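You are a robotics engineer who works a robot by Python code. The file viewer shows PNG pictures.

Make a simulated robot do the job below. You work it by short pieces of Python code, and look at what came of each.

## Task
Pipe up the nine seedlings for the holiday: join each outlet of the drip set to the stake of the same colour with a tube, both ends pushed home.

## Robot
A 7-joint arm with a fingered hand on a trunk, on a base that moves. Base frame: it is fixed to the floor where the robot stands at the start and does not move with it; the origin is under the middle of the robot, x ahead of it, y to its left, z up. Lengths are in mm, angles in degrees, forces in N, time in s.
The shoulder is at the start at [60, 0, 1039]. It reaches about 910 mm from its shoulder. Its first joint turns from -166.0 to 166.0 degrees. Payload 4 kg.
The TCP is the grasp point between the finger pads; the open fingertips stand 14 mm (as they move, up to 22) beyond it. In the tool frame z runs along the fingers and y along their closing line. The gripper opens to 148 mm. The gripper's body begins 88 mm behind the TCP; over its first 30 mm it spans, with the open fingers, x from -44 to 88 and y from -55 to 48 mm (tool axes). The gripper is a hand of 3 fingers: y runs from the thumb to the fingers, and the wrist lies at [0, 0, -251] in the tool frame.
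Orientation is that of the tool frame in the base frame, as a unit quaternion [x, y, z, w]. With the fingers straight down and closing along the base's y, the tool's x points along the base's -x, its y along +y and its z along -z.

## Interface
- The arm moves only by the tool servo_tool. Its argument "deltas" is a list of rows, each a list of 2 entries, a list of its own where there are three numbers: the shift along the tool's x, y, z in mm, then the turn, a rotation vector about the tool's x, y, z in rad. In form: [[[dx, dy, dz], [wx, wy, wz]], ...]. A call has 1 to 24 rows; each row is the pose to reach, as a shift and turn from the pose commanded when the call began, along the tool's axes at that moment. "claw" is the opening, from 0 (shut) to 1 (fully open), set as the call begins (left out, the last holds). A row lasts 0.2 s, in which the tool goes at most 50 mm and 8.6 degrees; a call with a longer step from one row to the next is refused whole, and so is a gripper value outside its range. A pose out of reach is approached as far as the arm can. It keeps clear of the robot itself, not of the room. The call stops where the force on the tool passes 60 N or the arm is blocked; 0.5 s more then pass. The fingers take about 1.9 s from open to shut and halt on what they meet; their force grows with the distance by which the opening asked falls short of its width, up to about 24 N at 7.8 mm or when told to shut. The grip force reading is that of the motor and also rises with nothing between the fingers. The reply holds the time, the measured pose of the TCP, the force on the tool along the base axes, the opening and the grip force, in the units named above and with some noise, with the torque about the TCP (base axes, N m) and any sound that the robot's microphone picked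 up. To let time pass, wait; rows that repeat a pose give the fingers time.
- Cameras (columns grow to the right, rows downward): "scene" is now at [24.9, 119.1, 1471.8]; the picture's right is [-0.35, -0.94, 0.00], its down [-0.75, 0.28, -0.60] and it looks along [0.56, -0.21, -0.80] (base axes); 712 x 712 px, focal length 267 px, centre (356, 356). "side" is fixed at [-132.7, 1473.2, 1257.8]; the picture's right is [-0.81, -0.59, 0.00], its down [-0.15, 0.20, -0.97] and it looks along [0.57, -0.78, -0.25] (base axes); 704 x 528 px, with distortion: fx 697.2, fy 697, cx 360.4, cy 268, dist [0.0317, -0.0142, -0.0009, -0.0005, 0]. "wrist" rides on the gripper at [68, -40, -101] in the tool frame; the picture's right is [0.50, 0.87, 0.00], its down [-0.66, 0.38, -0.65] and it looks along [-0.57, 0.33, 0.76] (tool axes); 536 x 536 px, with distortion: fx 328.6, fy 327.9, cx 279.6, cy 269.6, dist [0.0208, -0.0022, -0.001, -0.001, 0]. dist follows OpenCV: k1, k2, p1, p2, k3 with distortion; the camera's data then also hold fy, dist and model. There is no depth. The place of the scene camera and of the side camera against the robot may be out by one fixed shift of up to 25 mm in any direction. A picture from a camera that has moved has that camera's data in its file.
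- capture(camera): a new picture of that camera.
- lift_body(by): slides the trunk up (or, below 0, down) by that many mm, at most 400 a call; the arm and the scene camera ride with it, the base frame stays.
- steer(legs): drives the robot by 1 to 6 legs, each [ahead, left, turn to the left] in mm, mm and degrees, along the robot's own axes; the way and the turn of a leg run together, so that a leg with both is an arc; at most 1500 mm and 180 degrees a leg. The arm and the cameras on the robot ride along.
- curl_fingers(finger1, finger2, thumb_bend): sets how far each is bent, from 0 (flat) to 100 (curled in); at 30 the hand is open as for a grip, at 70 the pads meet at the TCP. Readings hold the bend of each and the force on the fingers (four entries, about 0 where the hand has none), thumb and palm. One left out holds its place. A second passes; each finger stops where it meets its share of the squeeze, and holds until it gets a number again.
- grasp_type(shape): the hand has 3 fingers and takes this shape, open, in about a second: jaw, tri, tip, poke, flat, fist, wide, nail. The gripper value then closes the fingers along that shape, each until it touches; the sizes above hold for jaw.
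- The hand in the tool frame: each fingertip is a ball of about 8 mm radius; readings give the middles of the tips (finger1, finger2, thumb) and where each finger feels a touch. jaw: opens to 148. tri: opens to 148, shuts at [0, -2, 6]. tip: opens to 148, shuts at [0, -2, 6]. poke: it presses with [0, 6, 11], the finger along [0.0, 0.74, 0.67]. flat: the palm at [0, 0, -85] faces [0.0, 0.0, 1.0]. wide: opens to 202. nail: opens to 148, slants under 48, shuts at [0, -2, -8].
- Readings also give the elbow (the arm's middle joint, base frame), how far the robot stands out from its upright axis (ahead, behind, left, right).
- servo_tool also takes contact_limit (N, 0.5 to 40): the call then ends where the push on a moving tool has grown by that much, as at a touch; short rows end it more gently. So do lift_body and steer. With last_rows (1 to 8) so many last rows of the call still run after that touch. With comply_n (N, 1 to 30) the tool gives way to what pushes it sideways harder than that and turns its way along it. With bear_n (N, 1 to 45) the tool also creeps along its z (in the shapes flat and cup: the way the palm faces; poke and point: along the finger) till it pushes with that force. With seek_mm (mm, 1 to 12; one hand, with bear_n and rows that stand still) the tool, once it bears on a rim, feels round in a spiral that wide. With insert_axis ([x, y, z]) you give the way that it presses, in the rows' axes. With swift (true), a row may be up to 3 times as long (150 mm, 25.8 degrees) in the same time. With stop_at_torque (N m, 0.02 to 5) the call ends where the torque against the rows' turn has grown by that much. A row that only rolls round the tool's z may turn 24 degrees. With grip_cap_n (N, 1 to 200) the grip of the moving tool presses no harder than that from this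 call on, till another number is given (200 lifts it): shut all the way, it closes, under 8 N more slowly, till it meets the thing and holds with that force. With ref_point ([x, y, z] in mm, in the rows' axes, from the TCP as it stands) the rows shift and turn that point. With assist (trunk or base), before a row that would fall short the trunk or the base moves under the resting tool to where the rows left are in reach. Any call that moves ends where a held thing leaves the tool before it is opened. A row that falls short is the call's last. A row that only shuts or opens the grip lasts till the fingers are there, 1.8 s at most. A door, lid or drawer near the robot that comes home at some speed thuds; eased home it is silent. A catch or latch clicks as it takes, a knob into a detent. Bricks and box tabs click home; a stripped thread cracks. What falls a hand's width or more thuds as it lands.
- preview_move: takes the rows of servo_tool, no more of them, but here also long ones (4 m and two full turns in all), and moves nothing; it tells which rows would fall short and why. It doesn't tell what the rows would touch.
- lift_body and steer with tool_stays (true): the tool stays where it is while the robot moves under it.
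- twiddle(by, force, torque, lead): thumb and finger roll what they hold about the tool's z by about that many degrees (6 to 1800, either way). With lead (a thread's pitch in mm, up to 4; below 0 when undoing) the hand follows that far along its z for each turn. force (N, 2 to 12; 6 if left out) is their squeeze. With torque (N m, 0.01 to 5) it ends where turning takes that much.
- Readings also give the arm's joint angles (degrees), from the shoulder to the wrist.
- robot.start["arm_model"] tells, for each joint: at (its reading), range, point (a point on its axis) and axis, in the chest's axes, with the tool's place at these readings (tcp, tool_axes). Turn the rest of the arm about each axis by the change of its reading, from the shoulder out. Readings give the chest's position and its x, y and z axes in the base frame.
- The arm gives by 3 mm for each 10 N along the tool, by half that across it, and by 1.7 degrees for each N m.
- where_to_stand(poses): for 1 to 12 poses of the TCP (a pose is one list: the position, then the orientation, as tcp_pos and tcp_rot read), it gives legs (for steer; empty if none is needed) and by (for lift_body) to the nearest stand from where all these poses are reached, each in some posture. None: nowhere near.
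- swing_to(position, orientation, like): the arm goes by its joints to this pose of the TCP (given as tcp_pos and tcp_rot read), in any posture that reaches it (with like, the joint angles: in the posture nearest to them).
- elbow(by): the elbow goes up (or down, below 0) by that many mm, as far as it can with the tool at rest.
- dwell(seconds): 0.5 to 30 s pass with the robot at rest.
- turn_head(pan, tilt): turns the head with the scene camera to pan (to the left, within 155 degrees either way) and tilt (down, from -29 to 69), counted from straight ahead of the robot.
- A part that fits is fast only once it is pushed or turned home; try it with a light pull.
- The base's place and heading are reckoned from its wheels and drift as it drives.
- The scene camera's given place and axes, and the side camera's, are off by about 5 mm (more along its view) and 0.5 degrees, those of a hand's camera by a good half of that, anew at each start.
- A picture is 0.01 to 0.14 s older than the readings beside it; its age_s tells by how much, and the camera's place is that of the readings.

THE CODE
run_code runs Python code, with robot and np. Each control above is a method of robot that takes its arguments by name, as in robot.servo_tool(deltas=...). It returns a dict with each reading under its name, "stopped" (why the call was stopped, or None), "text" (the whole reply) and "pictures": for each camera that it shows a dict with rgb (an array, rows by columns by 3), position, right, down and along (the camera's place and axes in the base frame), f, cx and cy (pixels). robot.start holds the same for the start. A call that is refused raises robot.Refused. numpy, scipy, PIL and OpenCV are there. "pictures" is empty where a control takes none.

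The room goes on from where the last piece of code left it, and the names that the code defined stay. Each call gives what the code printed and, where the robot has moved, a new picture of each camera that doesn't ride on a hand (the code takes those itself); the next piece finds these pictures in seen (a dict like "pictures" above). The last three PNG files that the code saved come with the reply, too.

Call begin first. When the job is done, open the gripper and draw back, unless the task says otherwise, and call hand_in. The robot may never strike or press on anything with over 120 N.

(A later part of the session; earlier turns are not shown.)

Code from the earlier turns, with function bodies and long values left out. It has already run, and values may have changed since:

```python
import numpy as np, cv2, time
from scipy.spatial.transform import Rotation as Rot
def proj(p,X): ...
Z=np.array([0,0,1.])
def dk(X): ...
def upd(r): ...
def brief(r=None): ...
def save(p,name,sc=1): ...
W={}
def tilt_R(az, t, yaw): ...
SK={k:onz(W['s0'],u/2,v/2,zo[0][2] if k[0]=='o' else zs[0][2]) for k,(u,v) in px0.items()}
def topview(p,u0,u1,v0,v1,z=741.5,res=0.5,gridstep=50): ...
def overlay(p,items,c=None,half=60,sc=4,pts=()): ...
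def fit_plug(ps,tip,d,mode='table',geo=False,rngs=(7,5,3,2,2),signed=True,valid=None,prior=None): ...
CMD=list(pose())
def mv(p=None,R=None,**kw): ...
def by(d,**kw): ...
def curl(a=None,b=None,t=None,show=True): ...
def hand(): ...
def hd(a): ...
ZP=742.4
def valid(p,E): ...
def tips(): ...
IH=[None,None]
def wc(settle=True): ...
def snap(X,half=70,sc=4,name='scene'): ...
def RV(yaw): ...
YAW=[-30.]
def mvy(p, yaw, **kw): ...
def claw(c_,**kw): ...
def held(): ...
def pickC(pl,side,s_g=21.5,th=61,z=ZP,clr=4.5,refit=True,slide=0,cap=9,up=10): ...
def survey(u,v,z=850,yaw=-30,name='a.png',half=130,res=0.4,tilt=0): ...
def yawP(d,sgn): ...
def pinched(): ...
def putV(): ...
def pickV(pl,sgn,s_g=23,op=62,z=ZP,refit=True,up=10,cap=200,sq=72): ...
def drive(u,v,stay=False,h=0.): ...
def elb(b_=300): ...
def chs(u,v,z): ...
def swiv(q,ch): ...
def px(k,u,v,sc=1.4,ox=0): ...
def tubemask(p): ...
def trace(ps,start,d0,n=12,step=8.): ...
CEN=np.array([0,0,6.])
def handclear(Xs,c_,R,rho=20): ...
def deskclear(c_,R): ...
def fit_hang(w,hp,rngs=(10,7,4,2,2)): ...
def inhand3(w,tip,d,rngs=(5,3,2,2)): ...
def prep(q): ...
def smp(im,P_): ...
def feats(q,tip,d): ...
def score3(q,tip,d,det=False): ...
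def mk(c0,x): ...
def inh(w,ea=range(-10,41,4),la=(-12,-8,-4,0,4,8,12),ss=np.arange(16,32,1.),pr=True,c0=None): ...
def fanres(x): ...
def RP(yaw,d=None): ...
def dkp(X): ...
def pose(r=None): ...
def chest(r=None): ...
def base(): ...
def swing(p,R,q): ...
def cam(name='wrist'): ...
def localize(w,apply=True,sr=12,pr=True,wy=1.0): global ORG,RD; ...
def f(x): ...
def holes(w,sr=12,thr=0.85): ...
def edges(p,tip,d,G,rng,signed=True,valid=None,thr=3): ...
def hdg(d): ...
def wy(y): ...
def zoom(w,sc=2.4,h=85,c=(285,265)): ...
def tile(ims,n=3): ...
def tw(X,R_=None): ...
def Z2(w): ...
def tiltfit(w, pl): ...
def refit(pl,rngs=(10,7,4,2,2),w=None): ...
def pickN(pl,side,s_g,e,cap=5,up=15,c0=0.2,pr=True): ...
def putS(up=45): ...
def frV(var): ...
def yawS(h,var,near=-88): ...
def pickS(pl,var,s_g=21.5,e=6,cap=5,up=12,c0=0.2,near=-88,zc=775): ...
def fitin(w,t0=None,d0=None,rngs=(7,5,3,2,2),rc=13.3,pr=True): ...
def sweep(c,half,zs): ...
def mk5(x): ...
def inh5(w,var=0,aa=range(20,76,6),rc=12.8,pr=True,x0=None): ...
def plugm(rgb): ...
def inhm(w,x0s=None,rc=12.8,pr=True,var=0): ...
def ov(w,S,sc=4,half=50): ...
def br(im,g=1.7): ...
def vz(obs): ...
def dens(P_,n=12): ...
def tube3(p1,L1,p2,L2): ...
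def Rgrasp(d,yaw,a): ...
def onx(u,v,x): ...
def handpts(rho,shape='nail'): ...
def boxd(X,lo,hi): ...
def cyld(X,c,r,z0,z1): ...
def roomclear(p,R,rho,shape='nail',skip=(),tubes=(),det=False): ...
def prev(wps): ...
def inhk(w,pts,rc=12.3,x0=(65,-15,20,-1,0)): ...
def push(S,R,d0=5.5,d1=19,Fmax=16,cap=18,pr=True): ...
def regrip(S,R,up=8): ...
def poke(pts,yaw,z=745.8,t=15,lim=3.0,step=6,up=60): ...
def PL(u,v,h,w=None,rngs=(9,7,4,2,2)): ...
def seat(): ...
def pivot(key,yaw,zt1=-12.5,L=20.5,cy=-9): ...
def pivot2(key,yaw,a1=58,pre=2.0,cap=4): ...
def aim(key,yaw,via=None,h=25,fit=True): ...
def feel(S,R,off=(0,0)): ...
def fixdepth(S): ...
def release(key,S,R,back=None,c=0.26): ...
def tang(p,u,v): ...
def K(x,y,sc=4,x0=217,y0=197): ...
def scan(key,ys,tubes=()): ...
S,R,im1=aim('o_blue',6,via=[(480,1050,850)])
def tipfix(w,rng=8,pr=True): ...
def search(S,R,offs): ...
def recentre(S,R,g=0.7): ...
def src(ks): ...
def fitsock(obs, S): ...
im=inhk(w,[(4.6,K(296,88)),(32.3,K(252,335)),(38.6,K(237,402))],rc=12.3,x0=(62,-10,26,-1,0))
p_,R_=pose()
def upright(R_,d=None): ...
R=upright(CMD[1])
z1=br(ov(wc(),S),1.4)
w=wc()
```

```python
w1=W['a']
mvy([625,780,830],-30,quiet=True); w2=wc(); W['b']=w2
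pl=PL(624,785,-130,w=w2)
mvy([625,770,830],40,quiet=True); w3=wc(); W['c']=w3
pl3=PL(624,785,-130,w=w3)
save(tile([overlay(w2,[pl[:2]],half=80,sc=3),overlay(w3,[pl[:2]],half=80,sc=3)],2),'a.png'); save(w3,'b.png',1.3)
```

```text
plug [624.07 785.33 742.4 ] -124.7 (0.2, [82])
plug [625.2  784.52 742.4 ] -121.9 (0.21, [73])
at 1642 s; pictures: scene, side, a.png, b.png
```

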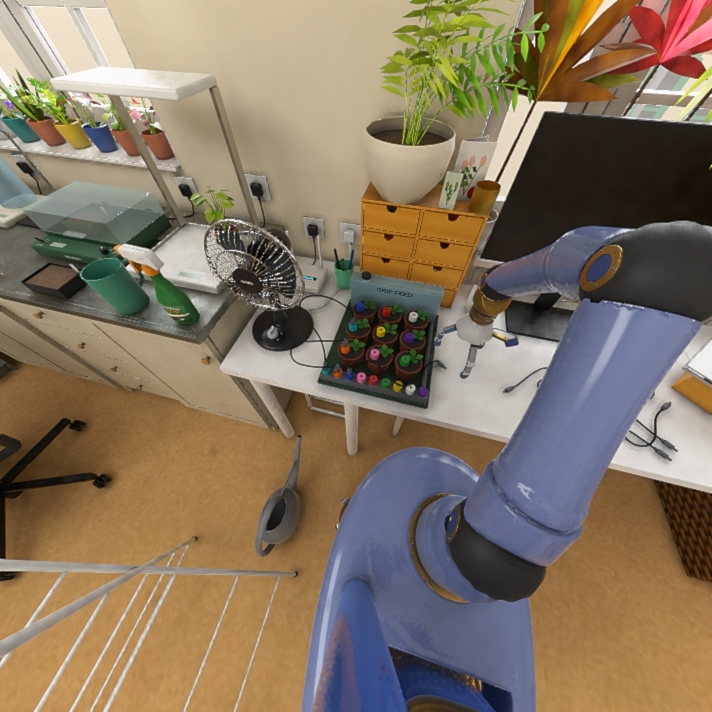

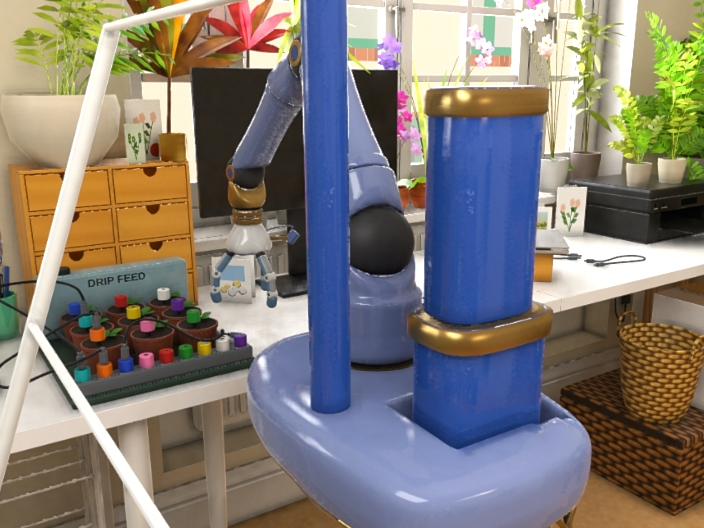

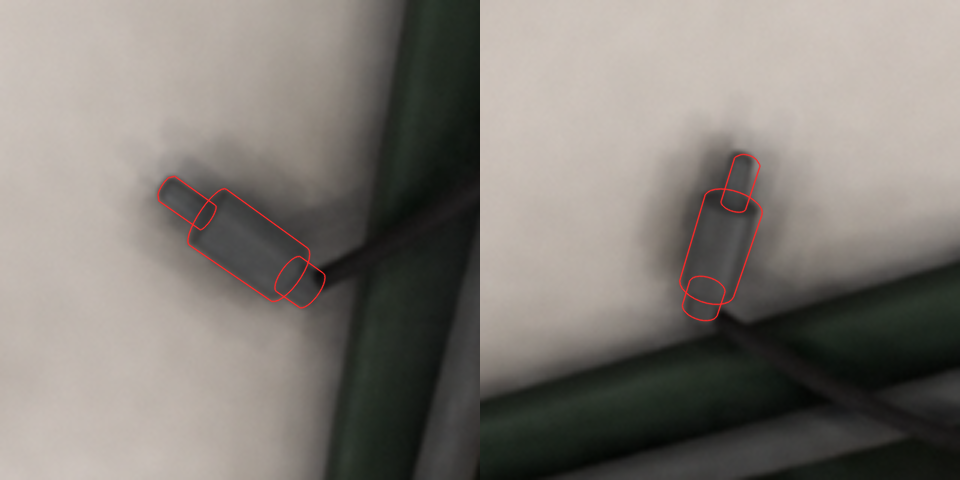

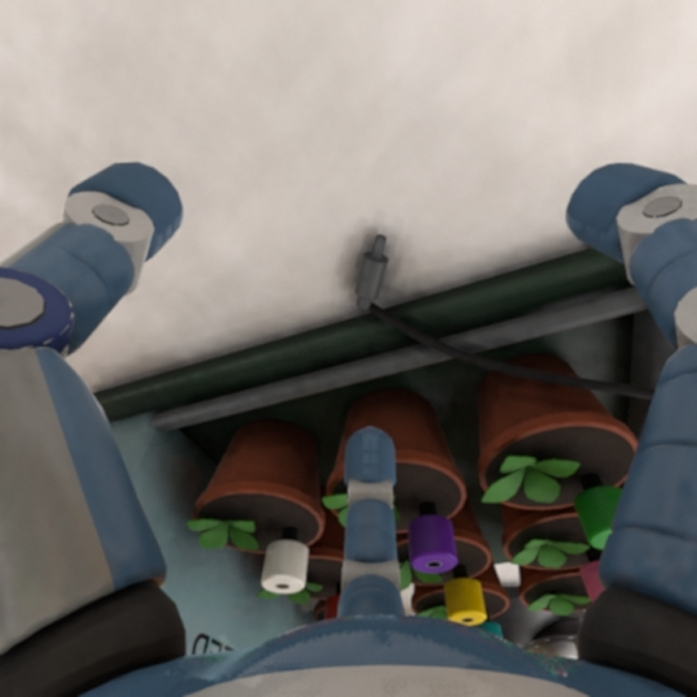

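```python
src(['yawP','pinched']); print(yawP(pl[1],1),yawP(pl[1],-1))
L2=[(x/1.3,y/1.3) for x,y in [(378,310),(420,338),(470,360),(530,377),(600,387),(650,393)]]
L1=[(x/1.5,y/1.5) for x,y in [(388,378),(420,360),(440,333),(465,290),(495,243),(530,212),(570,199),(610,204),(645,222)]]
print(tube3(w3,L2,w1,L1))
for s_ in (1,-1):
    y=yawP(pl[1],s_); print(y, RV(y)[:,1])
```

```text
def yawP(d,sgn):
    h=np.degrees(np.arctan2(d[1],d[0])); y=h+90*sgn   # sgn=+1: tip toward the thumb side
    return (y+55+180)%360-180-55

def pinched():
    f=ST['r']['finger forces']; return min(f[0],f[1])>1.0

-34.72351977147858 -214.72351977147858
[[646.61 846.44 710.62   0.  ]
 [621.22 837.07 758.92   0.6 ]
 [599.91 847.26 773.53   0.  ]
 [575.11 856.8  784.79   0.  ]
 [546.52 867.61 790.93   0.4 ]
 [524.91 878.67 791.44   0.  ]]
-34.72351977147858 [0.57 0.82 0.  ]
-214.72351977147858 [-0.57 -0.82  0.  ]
at 1642 s; pictures: none, as the robot has not moved
```

```python
by([0,-30,20],quiet=True)
upd(robot.grasp_type(shape='jaw'))
mvy([630,770,850],-214.7,quiet=True,claw=0.3); brief()
plm=((pl[0]+pl3[0])/2,hd(-123.3))
ok=pickV(plm,-1,s_g=22,up=6); print(ok)
```

```text
t 1651.5 pos [630.54 770.11 850.6 ] F [-0.36 -0.46 -0.5 ] w 44.1 gf 0.0 q [-33, 38, -45, 103, 33, 53, 98] stop None 
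refit [3.61 0.25 0.  ] 5.5 (0.2, [59])
t 1660.7 pos [642.3  811.89 749.6 ] F [0.01 1.08 0.3 ] w 36.6 gf 0.5 q [-31, 49, -35, 101, 40, 43, 92] stop stopped in row 11: the force on the tool changed by as much as was asked; the commanded pose now lies on the row's line, as far along as the tool got 
  tips [[15.4, 1.5, 9.0], [-8.5, -1.0, 3.9], [0.4, 27.7, -40.6]] ff [4.0, 4.0, 0.0, 0.0, 0.1, 0.1] gf 4.1 touch [[9.7, 0.5, 8.8], [-2.1, 0.4, 7.2], None] F [ 0.33 -0.3   0.7 ]
True
at 1665 s; pictures: scene, side, p.png
```

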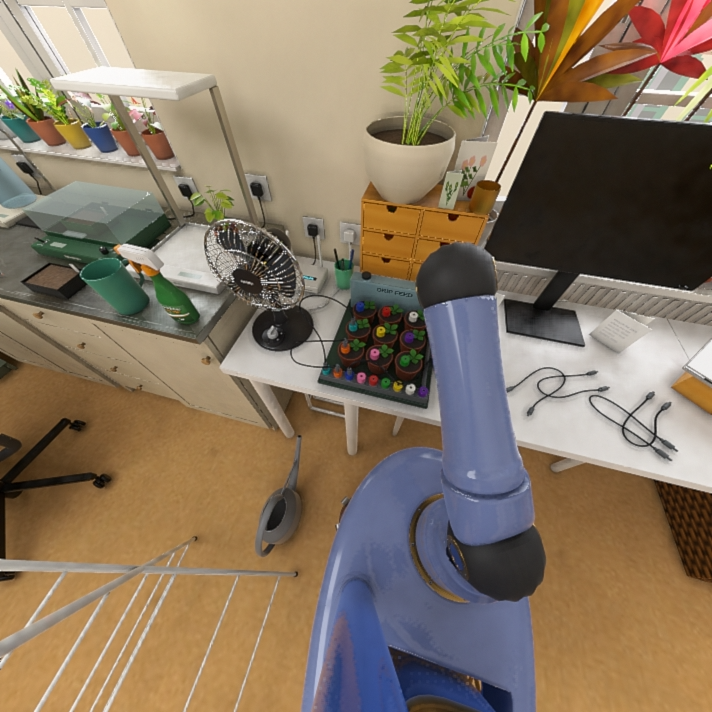

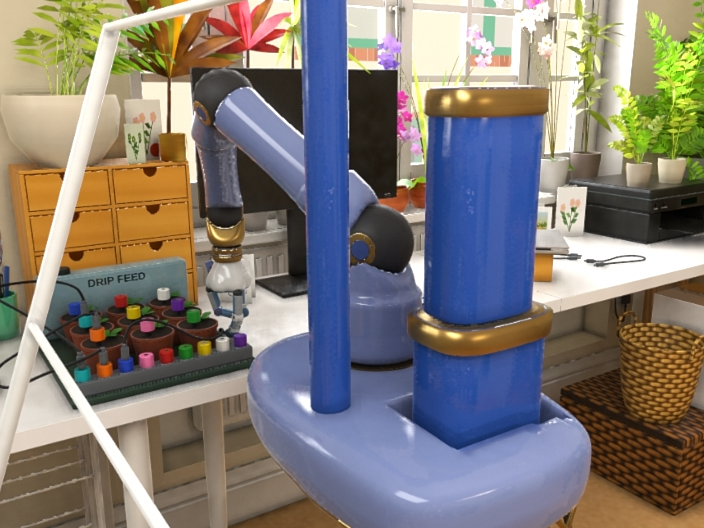

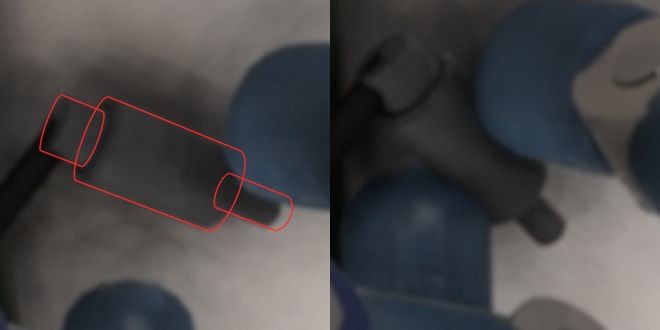

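```python
z=CMD[0][2]
mvy([632,785,z],YAW[0]+20,quiet=True,step=8,astep=4); print(pinched())
mvy([598,768,z],-126,quiet=True,step=8,astep=4); print(pinched()); hand()
z1=br(zoom(wc(),2.4,100,(295,240)),1.5)
putV()
upd(robot.grasp_type(shape='nail'))
survey(600,775,z=830,yaw=-100,half=90,res=0.3); save(z1,'b.png')
```

```text
True
True
  tips [[17.0, 1.0, 9.1], [-4.7, 3.6, 4.1], [0.3, 28.3, -38.3]] ff [7.4, 6.8, 0.1, 0.0, 0.1, 0.1] gf 7.4 touch [[11.1, 0.5, 11.1], [-0.3, 3.0, 9.1], None] F [-0.29  0.74  0.  ]
t 1672.0 pos [599.01 768.06 752.7 ] F [ 0.38  1.22 -0.5 ] w 40.8 gf 5.5 q [-12, 39, -15, 112, 19, 31, 20] stop stopped in row 2: the force on the tool changed by as much as was asked; the commanded pose now lies on the row's line, as far along as the tool got
at 1679 s; pictures: scene, side, a.png, b.png
```

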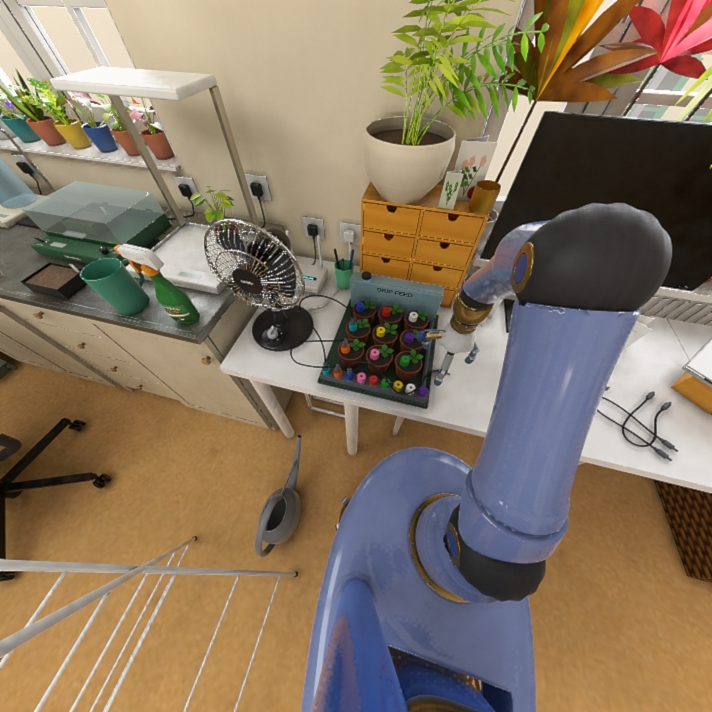

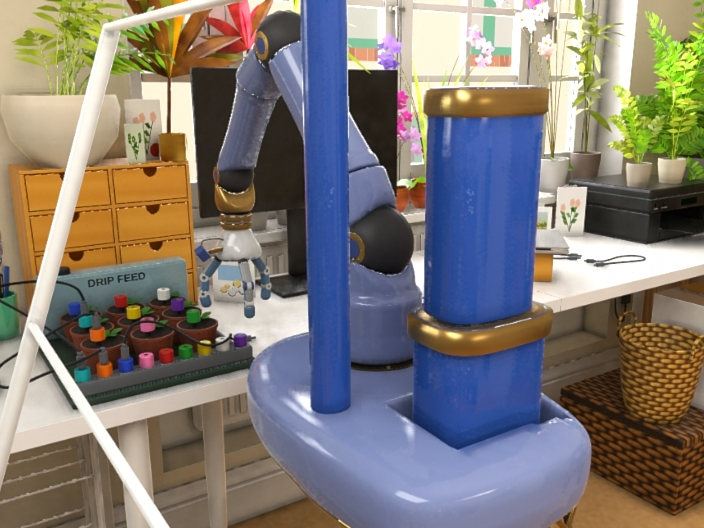

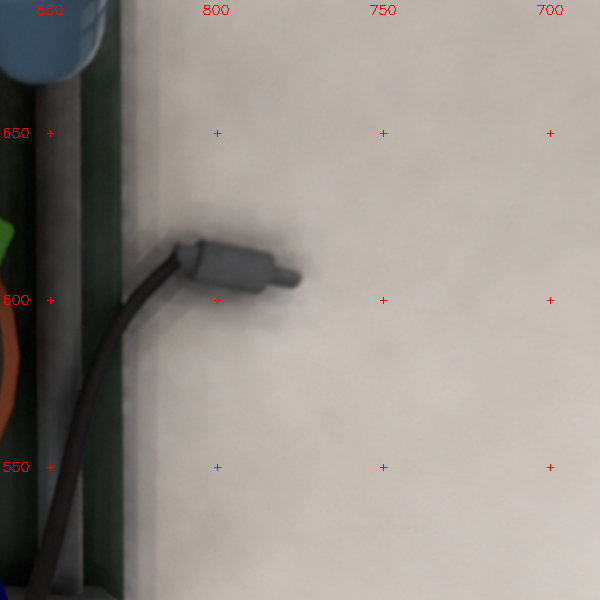

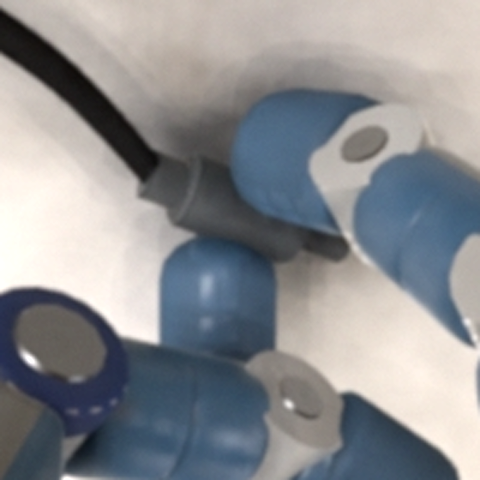

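```python
pl=PL(606,775,-100)
by([0,-25,15],quiet=True)
upd(robot.grasp_type(shape='jaw'))
ok=pickV(pl,-1,s_g=21,up=6); print(ok)
if ok:
    y0=YAW[0]
    for p_ in ([590,785,790],[500,772,800],[440,785,790],[440,785,760]):
        r=mvy(p_,y0,quiet=True,step=12,astep=4); print(pinched(),dk(r['contact_force']))
        if not pinched(): break
    save(tile([snap([490,900,780],70,5),snap([490,900,780],110,3,'side')],2),'a.png'); save(wc(),'b.png')
```

```text
plug [605.95 775.76 742.4 ] -100.8 (0.1, [84])
refit [ 1.6  -1.85  0.  ] -0.1 (0.19, [71])
t 1690.8 pos [614.32 804.35 761.8 ] F [2.31 3.16 4.9 ] w 57.5 gf 3.9 q [-22, 41, -25, 109, 33, 37, 76] stop stopped in row 3: the force on the tool changed by as much as was asked; the commanded pose now lies on the row's line, as far along as the tool got 
touch too high 755.7952375166662
  tips [[19.4, 10.8, 6.0], [-19.8, 12.1, 5.4], [0.3, -58.2, 8.6]] ff [0.1, 0.0, 0.0, 0.1, 7.1, 0.1] gf 3.9 touch [None, None, [-0.6, -59.5, 11.9]] F [2.31 3.16 4.9 ]
t 1692.0 pos [613.81 803.19 790.3 ] F [ 1.37 -0.21  0.7 ] w 48.6 gf 0.0 q [-24, 38, -28, 109, 30, 40, 78] stop None 
None
at 1692 s; pictures: scene, side, p.png
```

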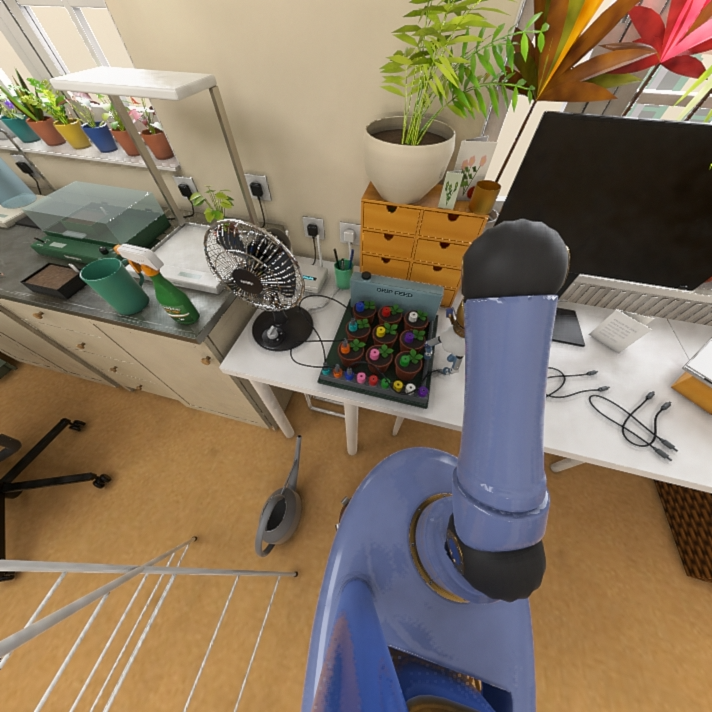

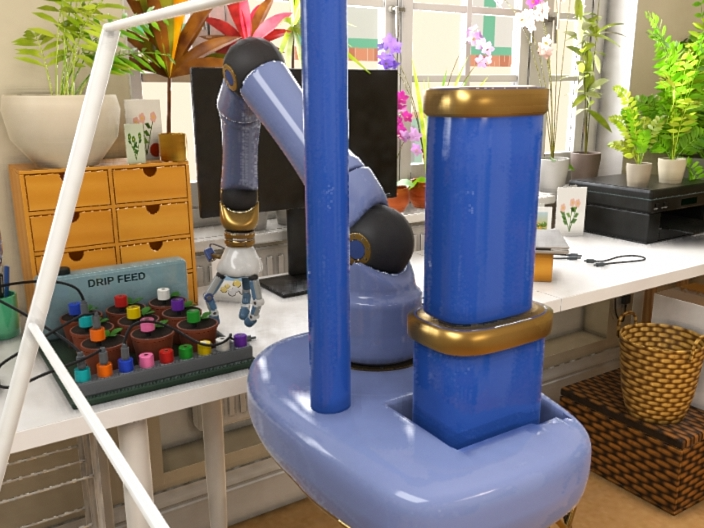

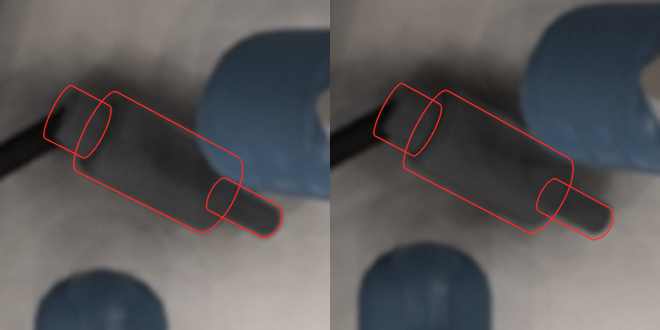

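```python
hand(); print(tw(tips()[2]))
by([0,-30,70],quiet=True,contact_limit=4)
survey(640,870,z=900,yaw=-30,half=130,res=0.4); x=localize(W['a'],apply=False)
o=holes(W['a']); print([(k,(uv-proj(W['a'],SK[k])).round(1)) for k,uv,sc in o])
save(W['a'],'b.png',1.5)
```

```text
tips [[19.4, 10.8, 6.0], [-19.8, 12.1, 5.4], [-0.8, -48.8, 8.1]] ff [0.0, 0.0, 0.1, 0.1, 0.0, 0.0] gf 0.0 touch None F [ 1.37 -0.21  0.7 ]
[621.92 851.63 784.36]
loc n 5 shift [-1.43 -0.31  0.21  0.24] res 0.32
[('s_green', array([-0.4, -1.9])), ('s_purple', array([-0.1, -1. ])), ('s_yellow', array([ 0.8, -1. ])), ('s_white', array([ 0.6, -0.8])), ('s_red', array([ 1.2, -0.7]))]
at 1703 s; pictures: scene, side, a.png, b.png
```

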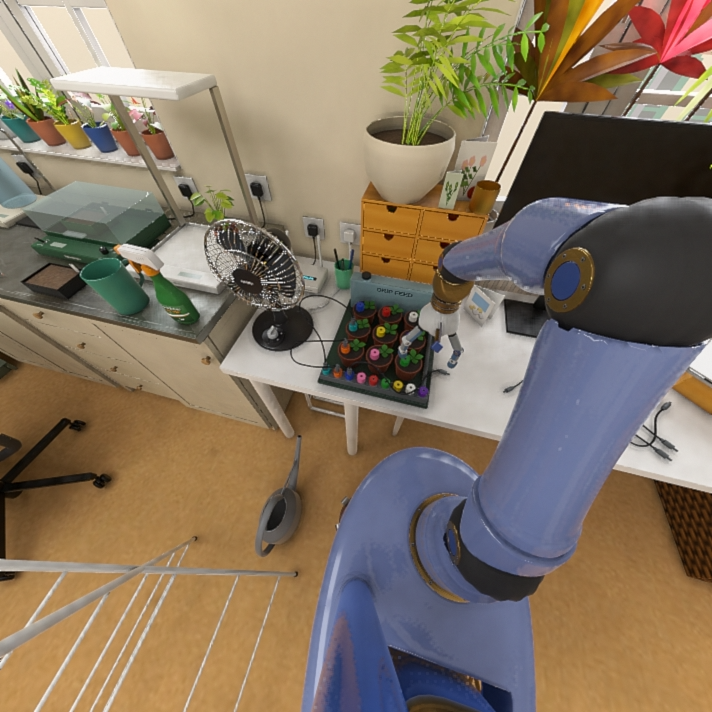

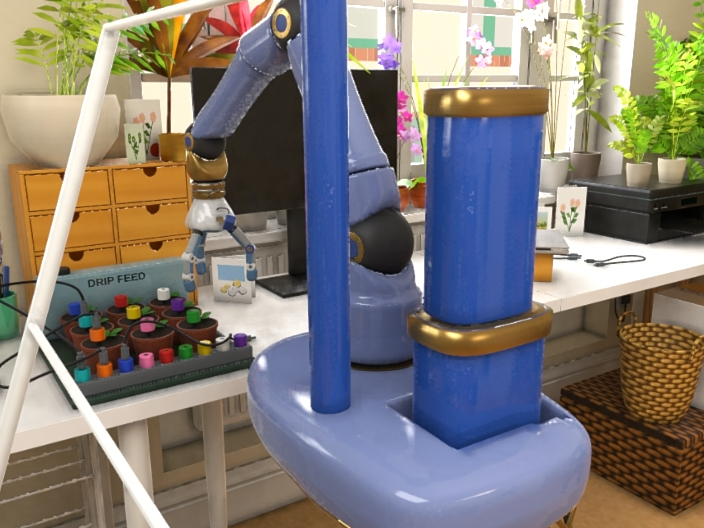

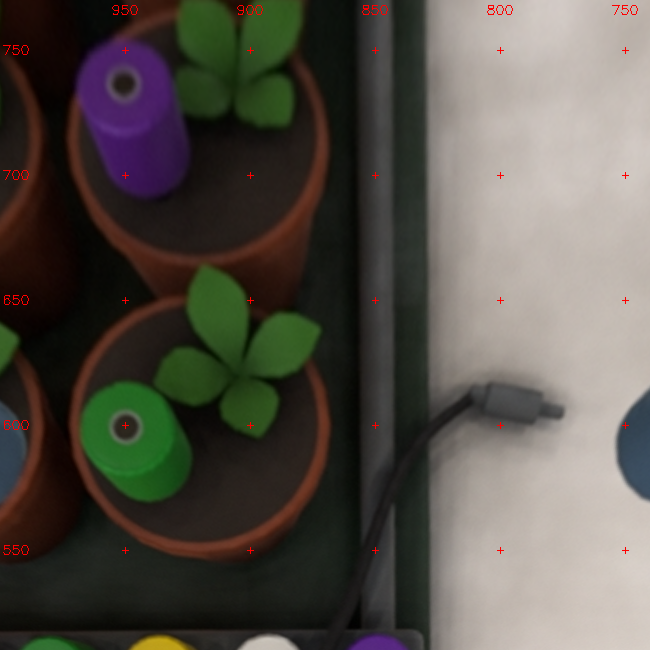

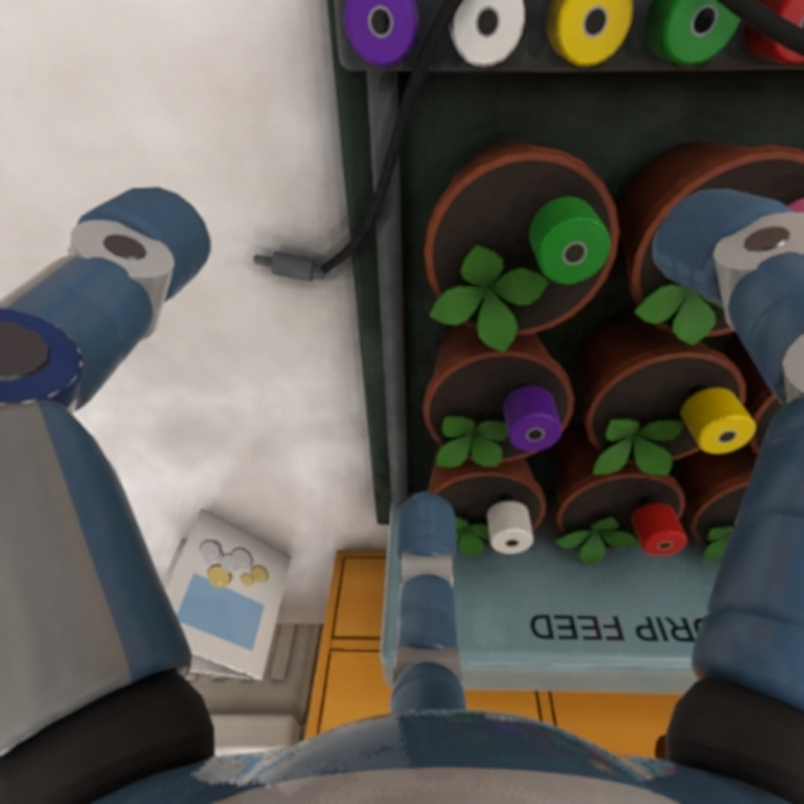

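```python
localize(W['a']); pl=PL(606,775,-100)
mvy([610,770,860],-190,quiet=True,claw=0.3); curl(55,55,100); upd(robot.dwell(seconds=1.5)); hand()
assert tips()[2][2]<-30
ok=pickV(pl,-1,s_g=21,up=6); print(ok)
if ok:
    y0=YAW[0]
    for p_ in ([590,785,790],[500,772,800],[440,785,790],[440,785,760]):
        r=mvy(p_,y0,quiet=True,step=12,astep=4); print(pinched(),dk(r['contact_force']))
        if not pinched(): break
    save(tile([snap([490,900,780],70,5),snap([490,900,780],110,3,'side')],2),'a.png'); save(wc(),'b.png')
```

```text
loc n 5 shift [-1.43 -0.31  0.21  0.24] res 0.32
plug [604.71 775.08 742.4 ] -101.1 (0.2, [69])
  tips [[30.5, 17.7, 5.9], [-31.2, 18.1, 5.5], [-0.1, 26.5, -32.8]] ff [0.0, 0.1, 0.0, 0.0, 0.0, 0.1] gf 0.1 touch None F [-0.39  0.17 -0.1 ]
  tips [[30.5, 17.7, 5.9], [-31.2, 18.1, 5.5], [0.6, 28.9, -39.2]] ff [0.1, 0.0, 0.0, 0.0, 0.0, 0.0] gf 0.0 touch None F [-0.82 -0.1   0.  ]
refit [4.02 0.78 0.  ] 0.3 (0.17, [75])
t 1718.2 pos [612.86 802.73 748.69] F [0.32 0.02 0.1 ] w 36.4 gf 0.0 q [-24, 43, -26, 108, 31, 36, 79] stop stopped in row 9: the force on the tool changed by as much as was asked; the commanded pose now lies on the row's line, as far along as the tool got 
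  tips [[13.5, 11.0, 10.1], [-6.3, 3.1, 3.9], [-0.1, 28.2, -39.3]] ff [10.0, 10.6, 0.0, 0.0, 0.0, 0.0] gf 10.0 touch [[9.1, 8.9, 10.6], [-1.1, 5.8, 10.8], None] F [-0.09  0.5   0.3 ]
True
True [ 0.14  0.48 -0.8 ]
t 1724.6 pos [571.06 781.07 793.49] F [ 0.04 -0.09  0.3 ] w 34.5 gf 0.1 q [-26, 33, -30, 118, 27, 36, 78] stop stopped in row 4: the held thing left the tool; the commanded pose is now the measured one 
False [ 0.04 -0.09  0.3 ]
at 1726 s; pictures: scene, side, p.png, a.png, b.png
```

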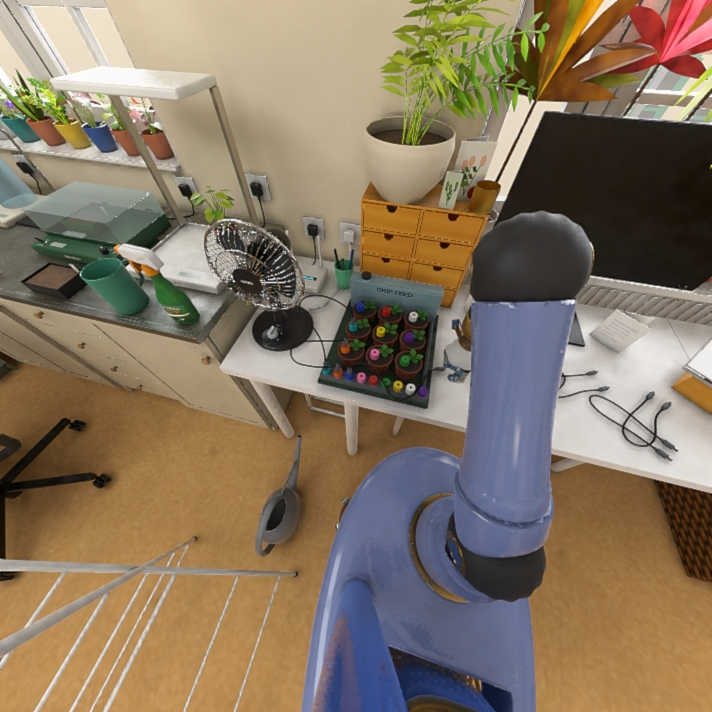

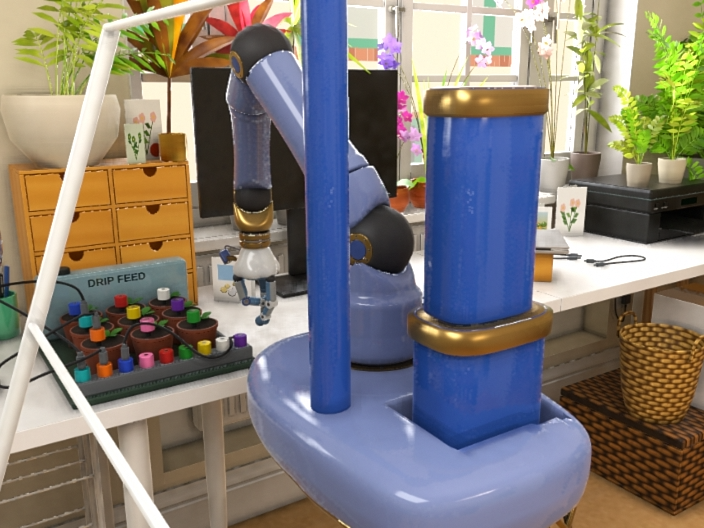

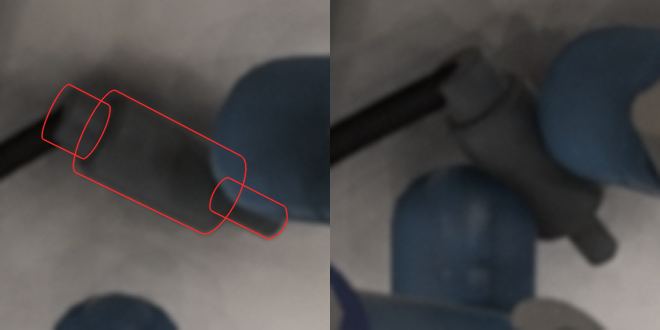

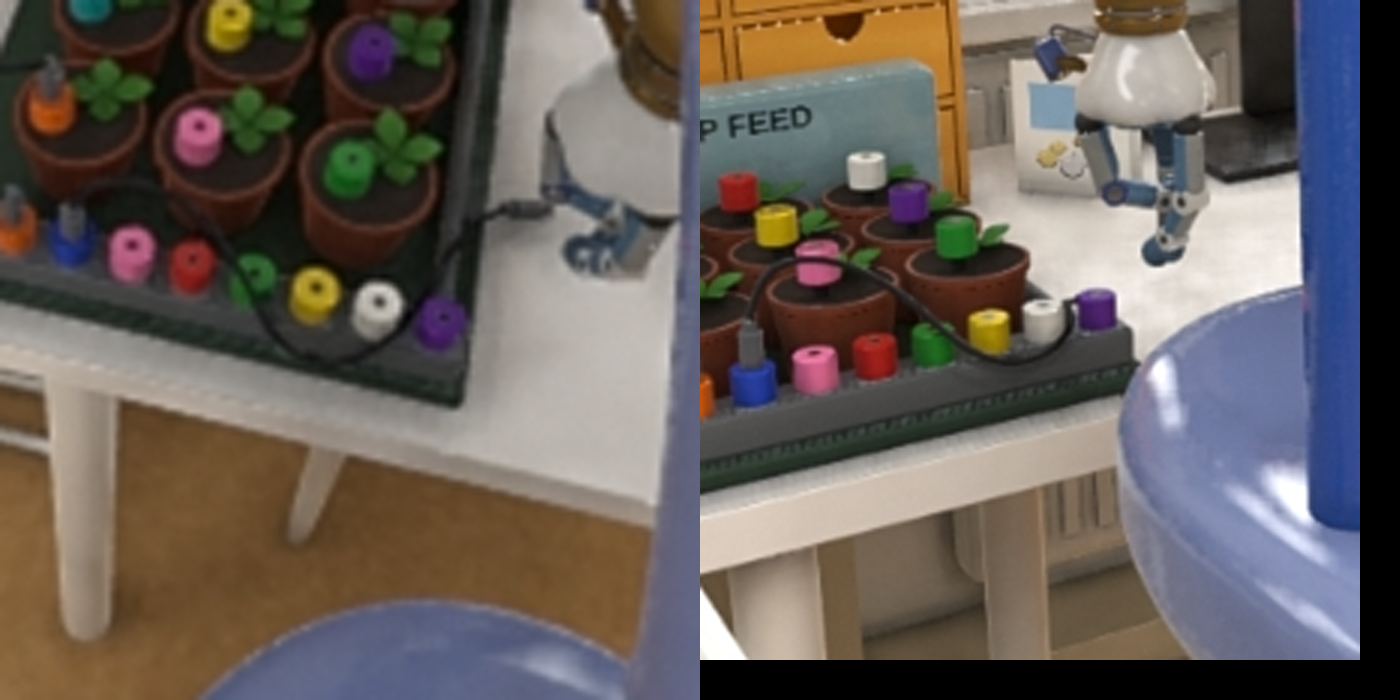

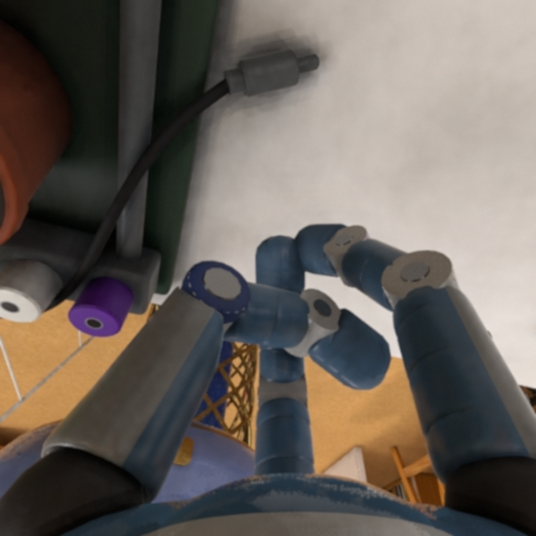

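```python
by([0,-20,70],quiet=True); upd(robot.grasp_type(shape='jaw'))
mvy([570,800,860],-120,quiet=True,claw=0.8); w1=wc(); localize(w1); w1=wc()
mvy([570,800,860],-10,quiet=True); w2=wc(); W['a']=w2
save(w1,'a.png',1.5); save(w2,'b.png',1.5); save(topview(w2,460,680,720,940,z=ZP,res=0.35),'c.png')
```

```text
loc n 1 shift [ 1.6  -0.28 -0.    0.  ] res 0.0
at 1735 s; pictures: scene, side, a.png, b.png, c.png
```

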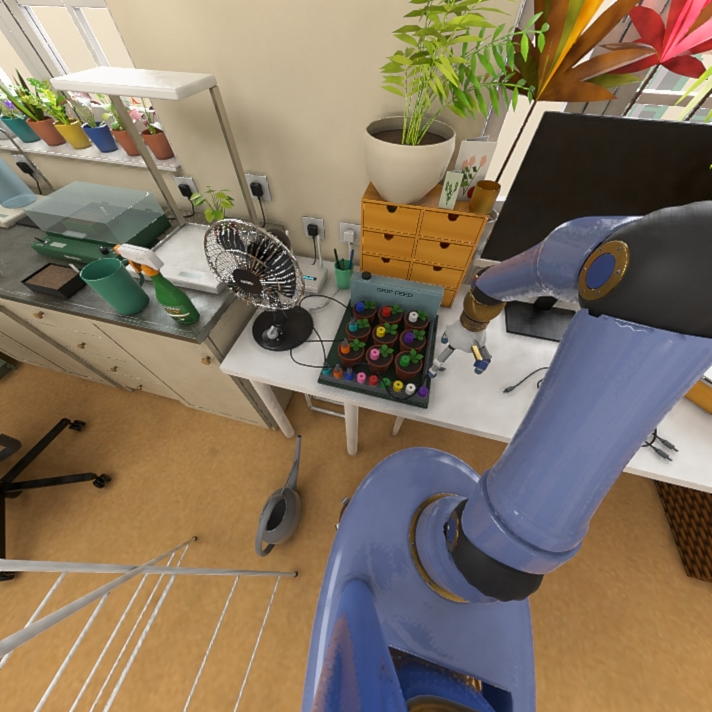

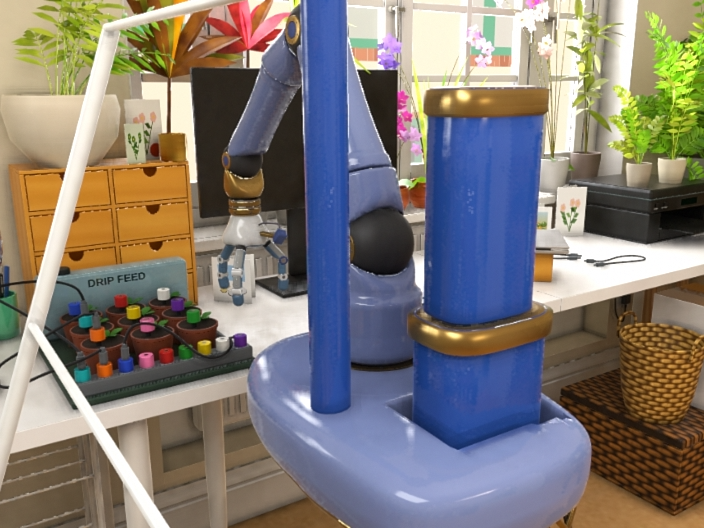

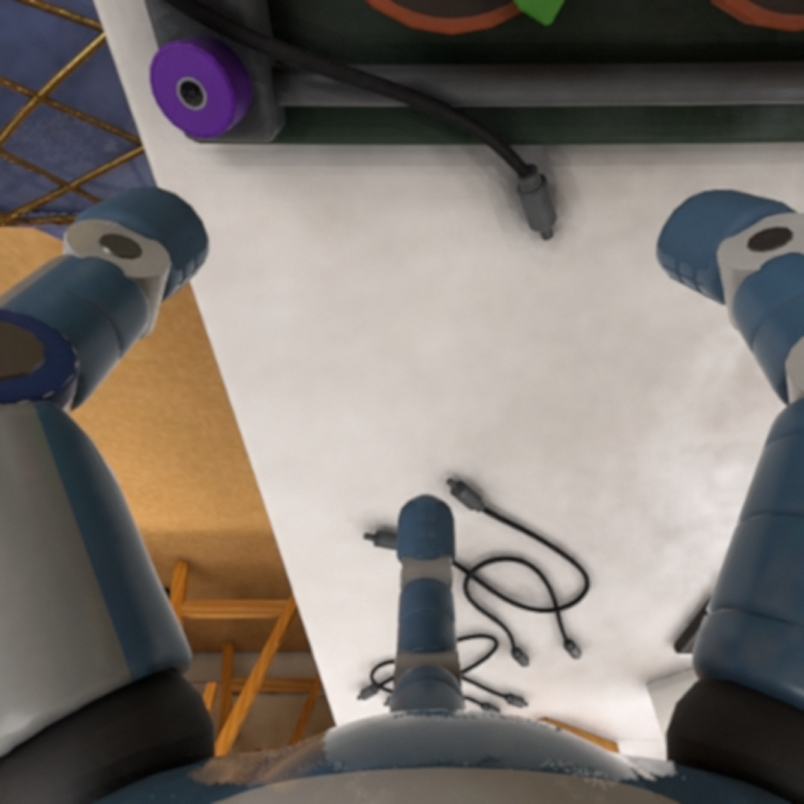

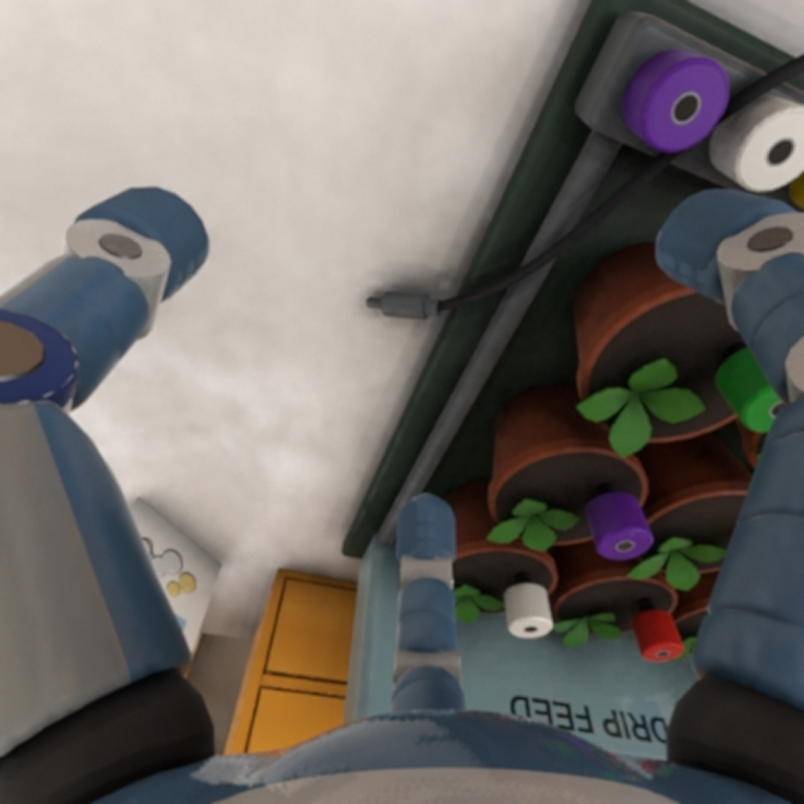

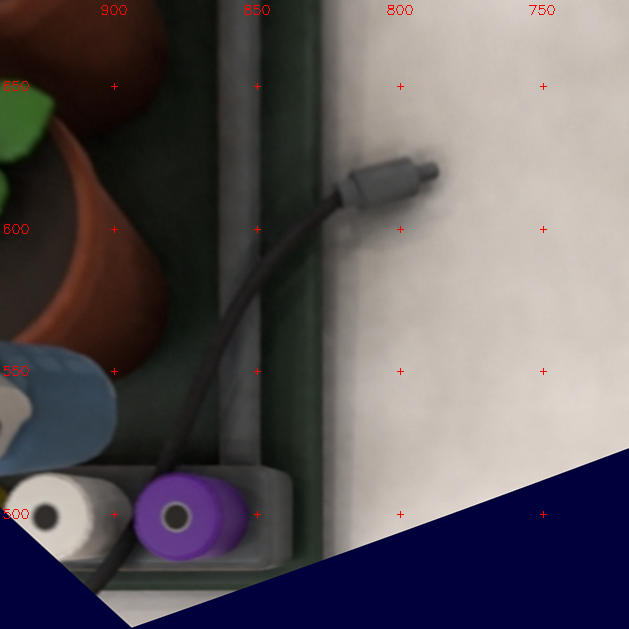

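```python
L1=[(x/1.5,y/1.5) for x,y in [(528,173),(510,155),(490,138),(460,120),(420,101),(370,82),(320,66),(270,47)]]
L2=[(x/1.5,y/1.5) for x,y in [(430,307),(460,299),(500,284),(540,263),(580,229),(620,195),(665,160),(700,135)]]
print(tube3(w1,L1,w2,L2))
o=fit_plug([w1,w2],np.array([620,787,ZP]),hd(-75),mode='free',valid=valid); print(o)
```

```text
[[610.28 818.28 745.14   0.4 ]
 [601.22 826.23 749.55   0.4 ]
 [592.21 833.12 753.38   0.4 ]
 [580.21 840.24 759.84   0.8 ]
 [565.62 847.3  766.52   0.4 ]
 [548.88 853.28 769.44   0.4 ]
 [534.06 857.71 773.12   0.4 ]
 [519.78 862.82 776.04   0.2 ]]
(array([625.48, 787.93, 734.29]), array([ 0.44, -0.83, -0.36]), array([10.8 , 32.3 , 38.6 ,  2.75,  6.4 ,  4.2 ]), (0.2, [71, 66]))
at 1735 s; pictures: none, as the robot has not moved
```

```python
by([0,0,40],quiet=True); drive(20,740,stay=True)
mvy([470,900,880],-100,quiet=True,claw=0.8); w1=wc(); localize(w1); w1=wc()
mvy([450,900,880],-10,quiet=True); w2=wc(); localize(w2,apply=False); W['a']=w2; brief()
save(w1,'a.png',1.5); save(w2,'b.png',1.5)
```

```text
base (array([ 17.12, 737.52]), -0.13088333316123268) None
loc n 4 shift [-0.5   0.72 -0.26  0.01] res 0.31
loc n 11 shift [ 0.83  0.42 -0.31 -0.04] res 0.87
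t 1746.6 pos [451.04 900.52 879.75] F [ 0.62  0.35 -0.1 ] w 117.5 gf 0.1 q [-17, 19, 7, 115, -4, 46, -54] stop None
at 1747 s; pictures: scene, side, a.png, b.png
```

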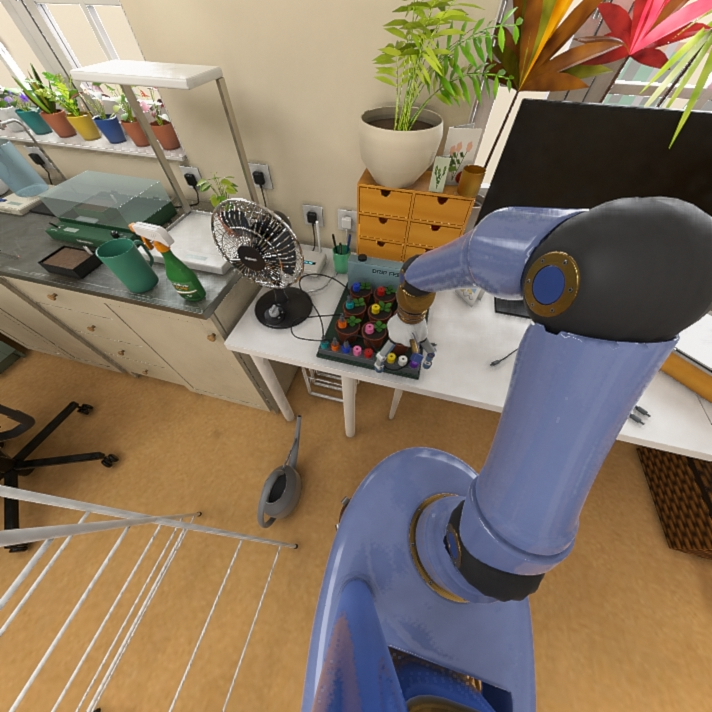

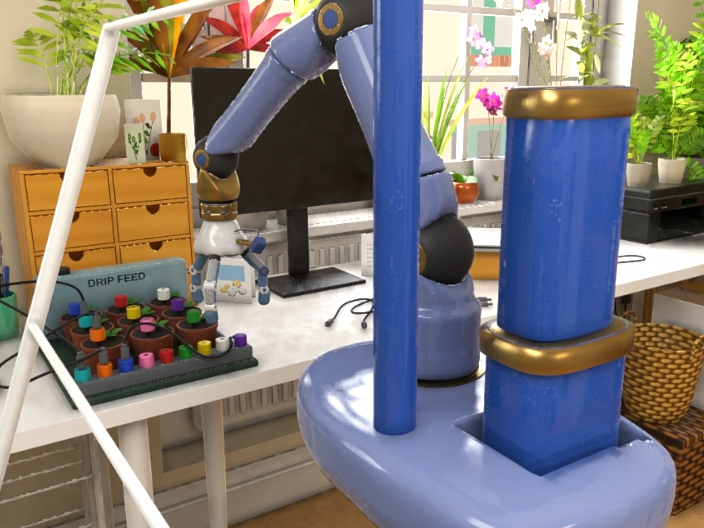

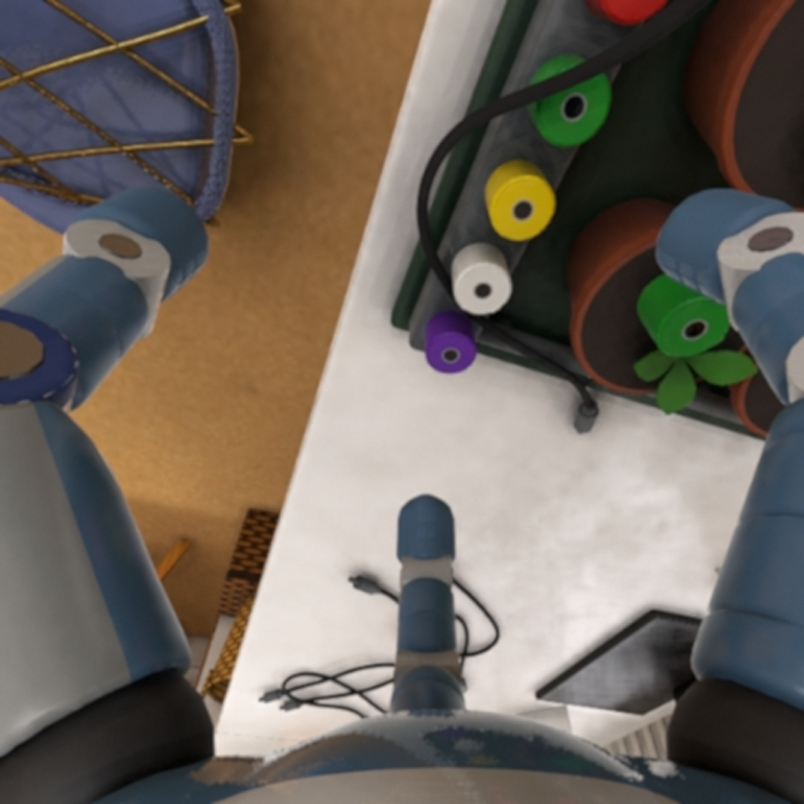

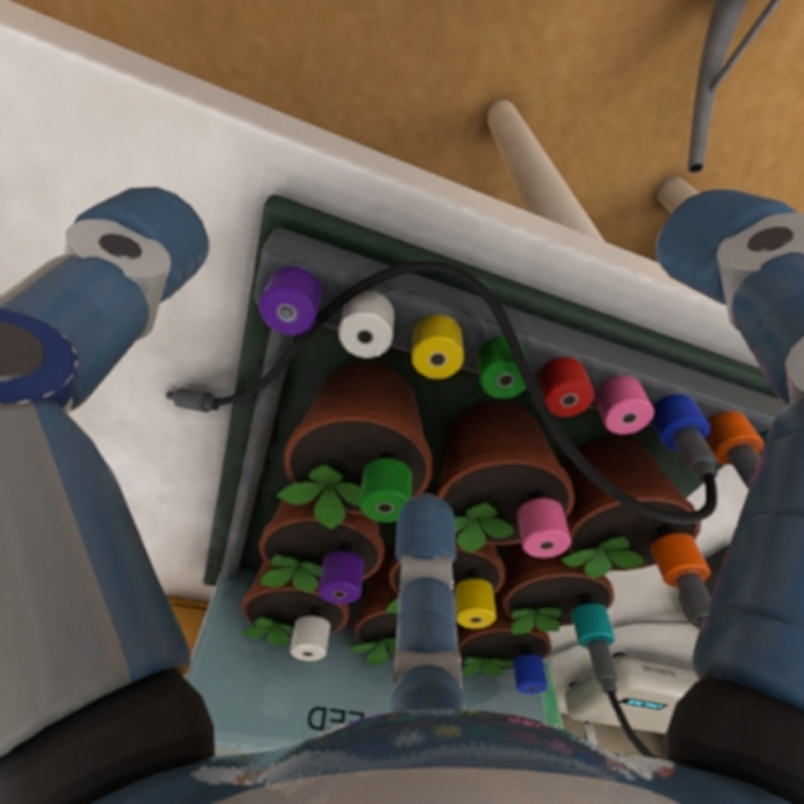

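```python
L1=[(x/1.5,y/1.5) for x,y in [(452,290),(434,260),(423,220),(428,175),(450,140),(490,110),(540,90),(600,62),(650,35),(690,5)]]
L2=[(x/1.5,y/1.5) for x,y in [(310,328),(340,298),(380,277),(420,268),(455,272),(485,292),(508,330),(530,385),(552,427),(590,470),(640,508),(690,517)]]
T=tube3(w1,L1,w2,L2); print(T)
```

```text
[[491.62 876.57 778.42   0.  ]
 [478.94 887.11 778.76   0.4 ]
 [468.25 901.9  779.15   0.  ]
 [464.2  918.4  778.08   0.  ]
 [465.51 935.63 793.71   0.  ]
 [476.27 946.95 783.46   0.  ]
 [463.09 966.23 890.34   0.  ]
 [495.48 971.71 810.45   0.2 ]
 [502.62 981.21 816.15   0.2 ]
 [514.32 991.27 801.13   0.8 ]]
at 1747 s; pictures: none, as the robot has not moved
```

```python
Rc=tilt_R(180,25,-80); YAW[0]=-80; P0=np.array([465,912,778.])
print(roomclear(P0-Rc@CEN,Rc,19,shape='jaw'))
mv(P0+[-15,0,70],Rc,ref=CEN,quiet=True,claw=0.15,grip_cap_n=10); claw(0.15); hand()
mv(P0+[-8,0,22],Rc,ref=CEN,quiet=True,step=12); z1=zoom(wc(),2,120,(285,255))
r=mv(P0,Rc,ref=CEN,step=3,contact_limit=2.5); z2=zoom(wc(),2,120,(285,255))
save(br(tile([z1,z2],2),1.3),'a.png')
```

```text
(-1.1, 'manif', 13)
  tips [[15.8, 9.6, 6.5], [-16.0, 8.8, 6.2], [-0.1, -19.0, 6.7]] ff [0.0, 0.1, 0.0, 0.0, 0.0, 0.0] gf 0.1 touch None F [ 0.14 -0.37  0.2 ]
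t 1753.9 pos [460.13 913.04 784.05] F [-0.3  -0.33  0.5 ] w 22.1 gf 0.1 q [-60, 31, -30, 134, -23, -2, 49] stop None
at 1755 s; pictures: scene, side, a.png
```

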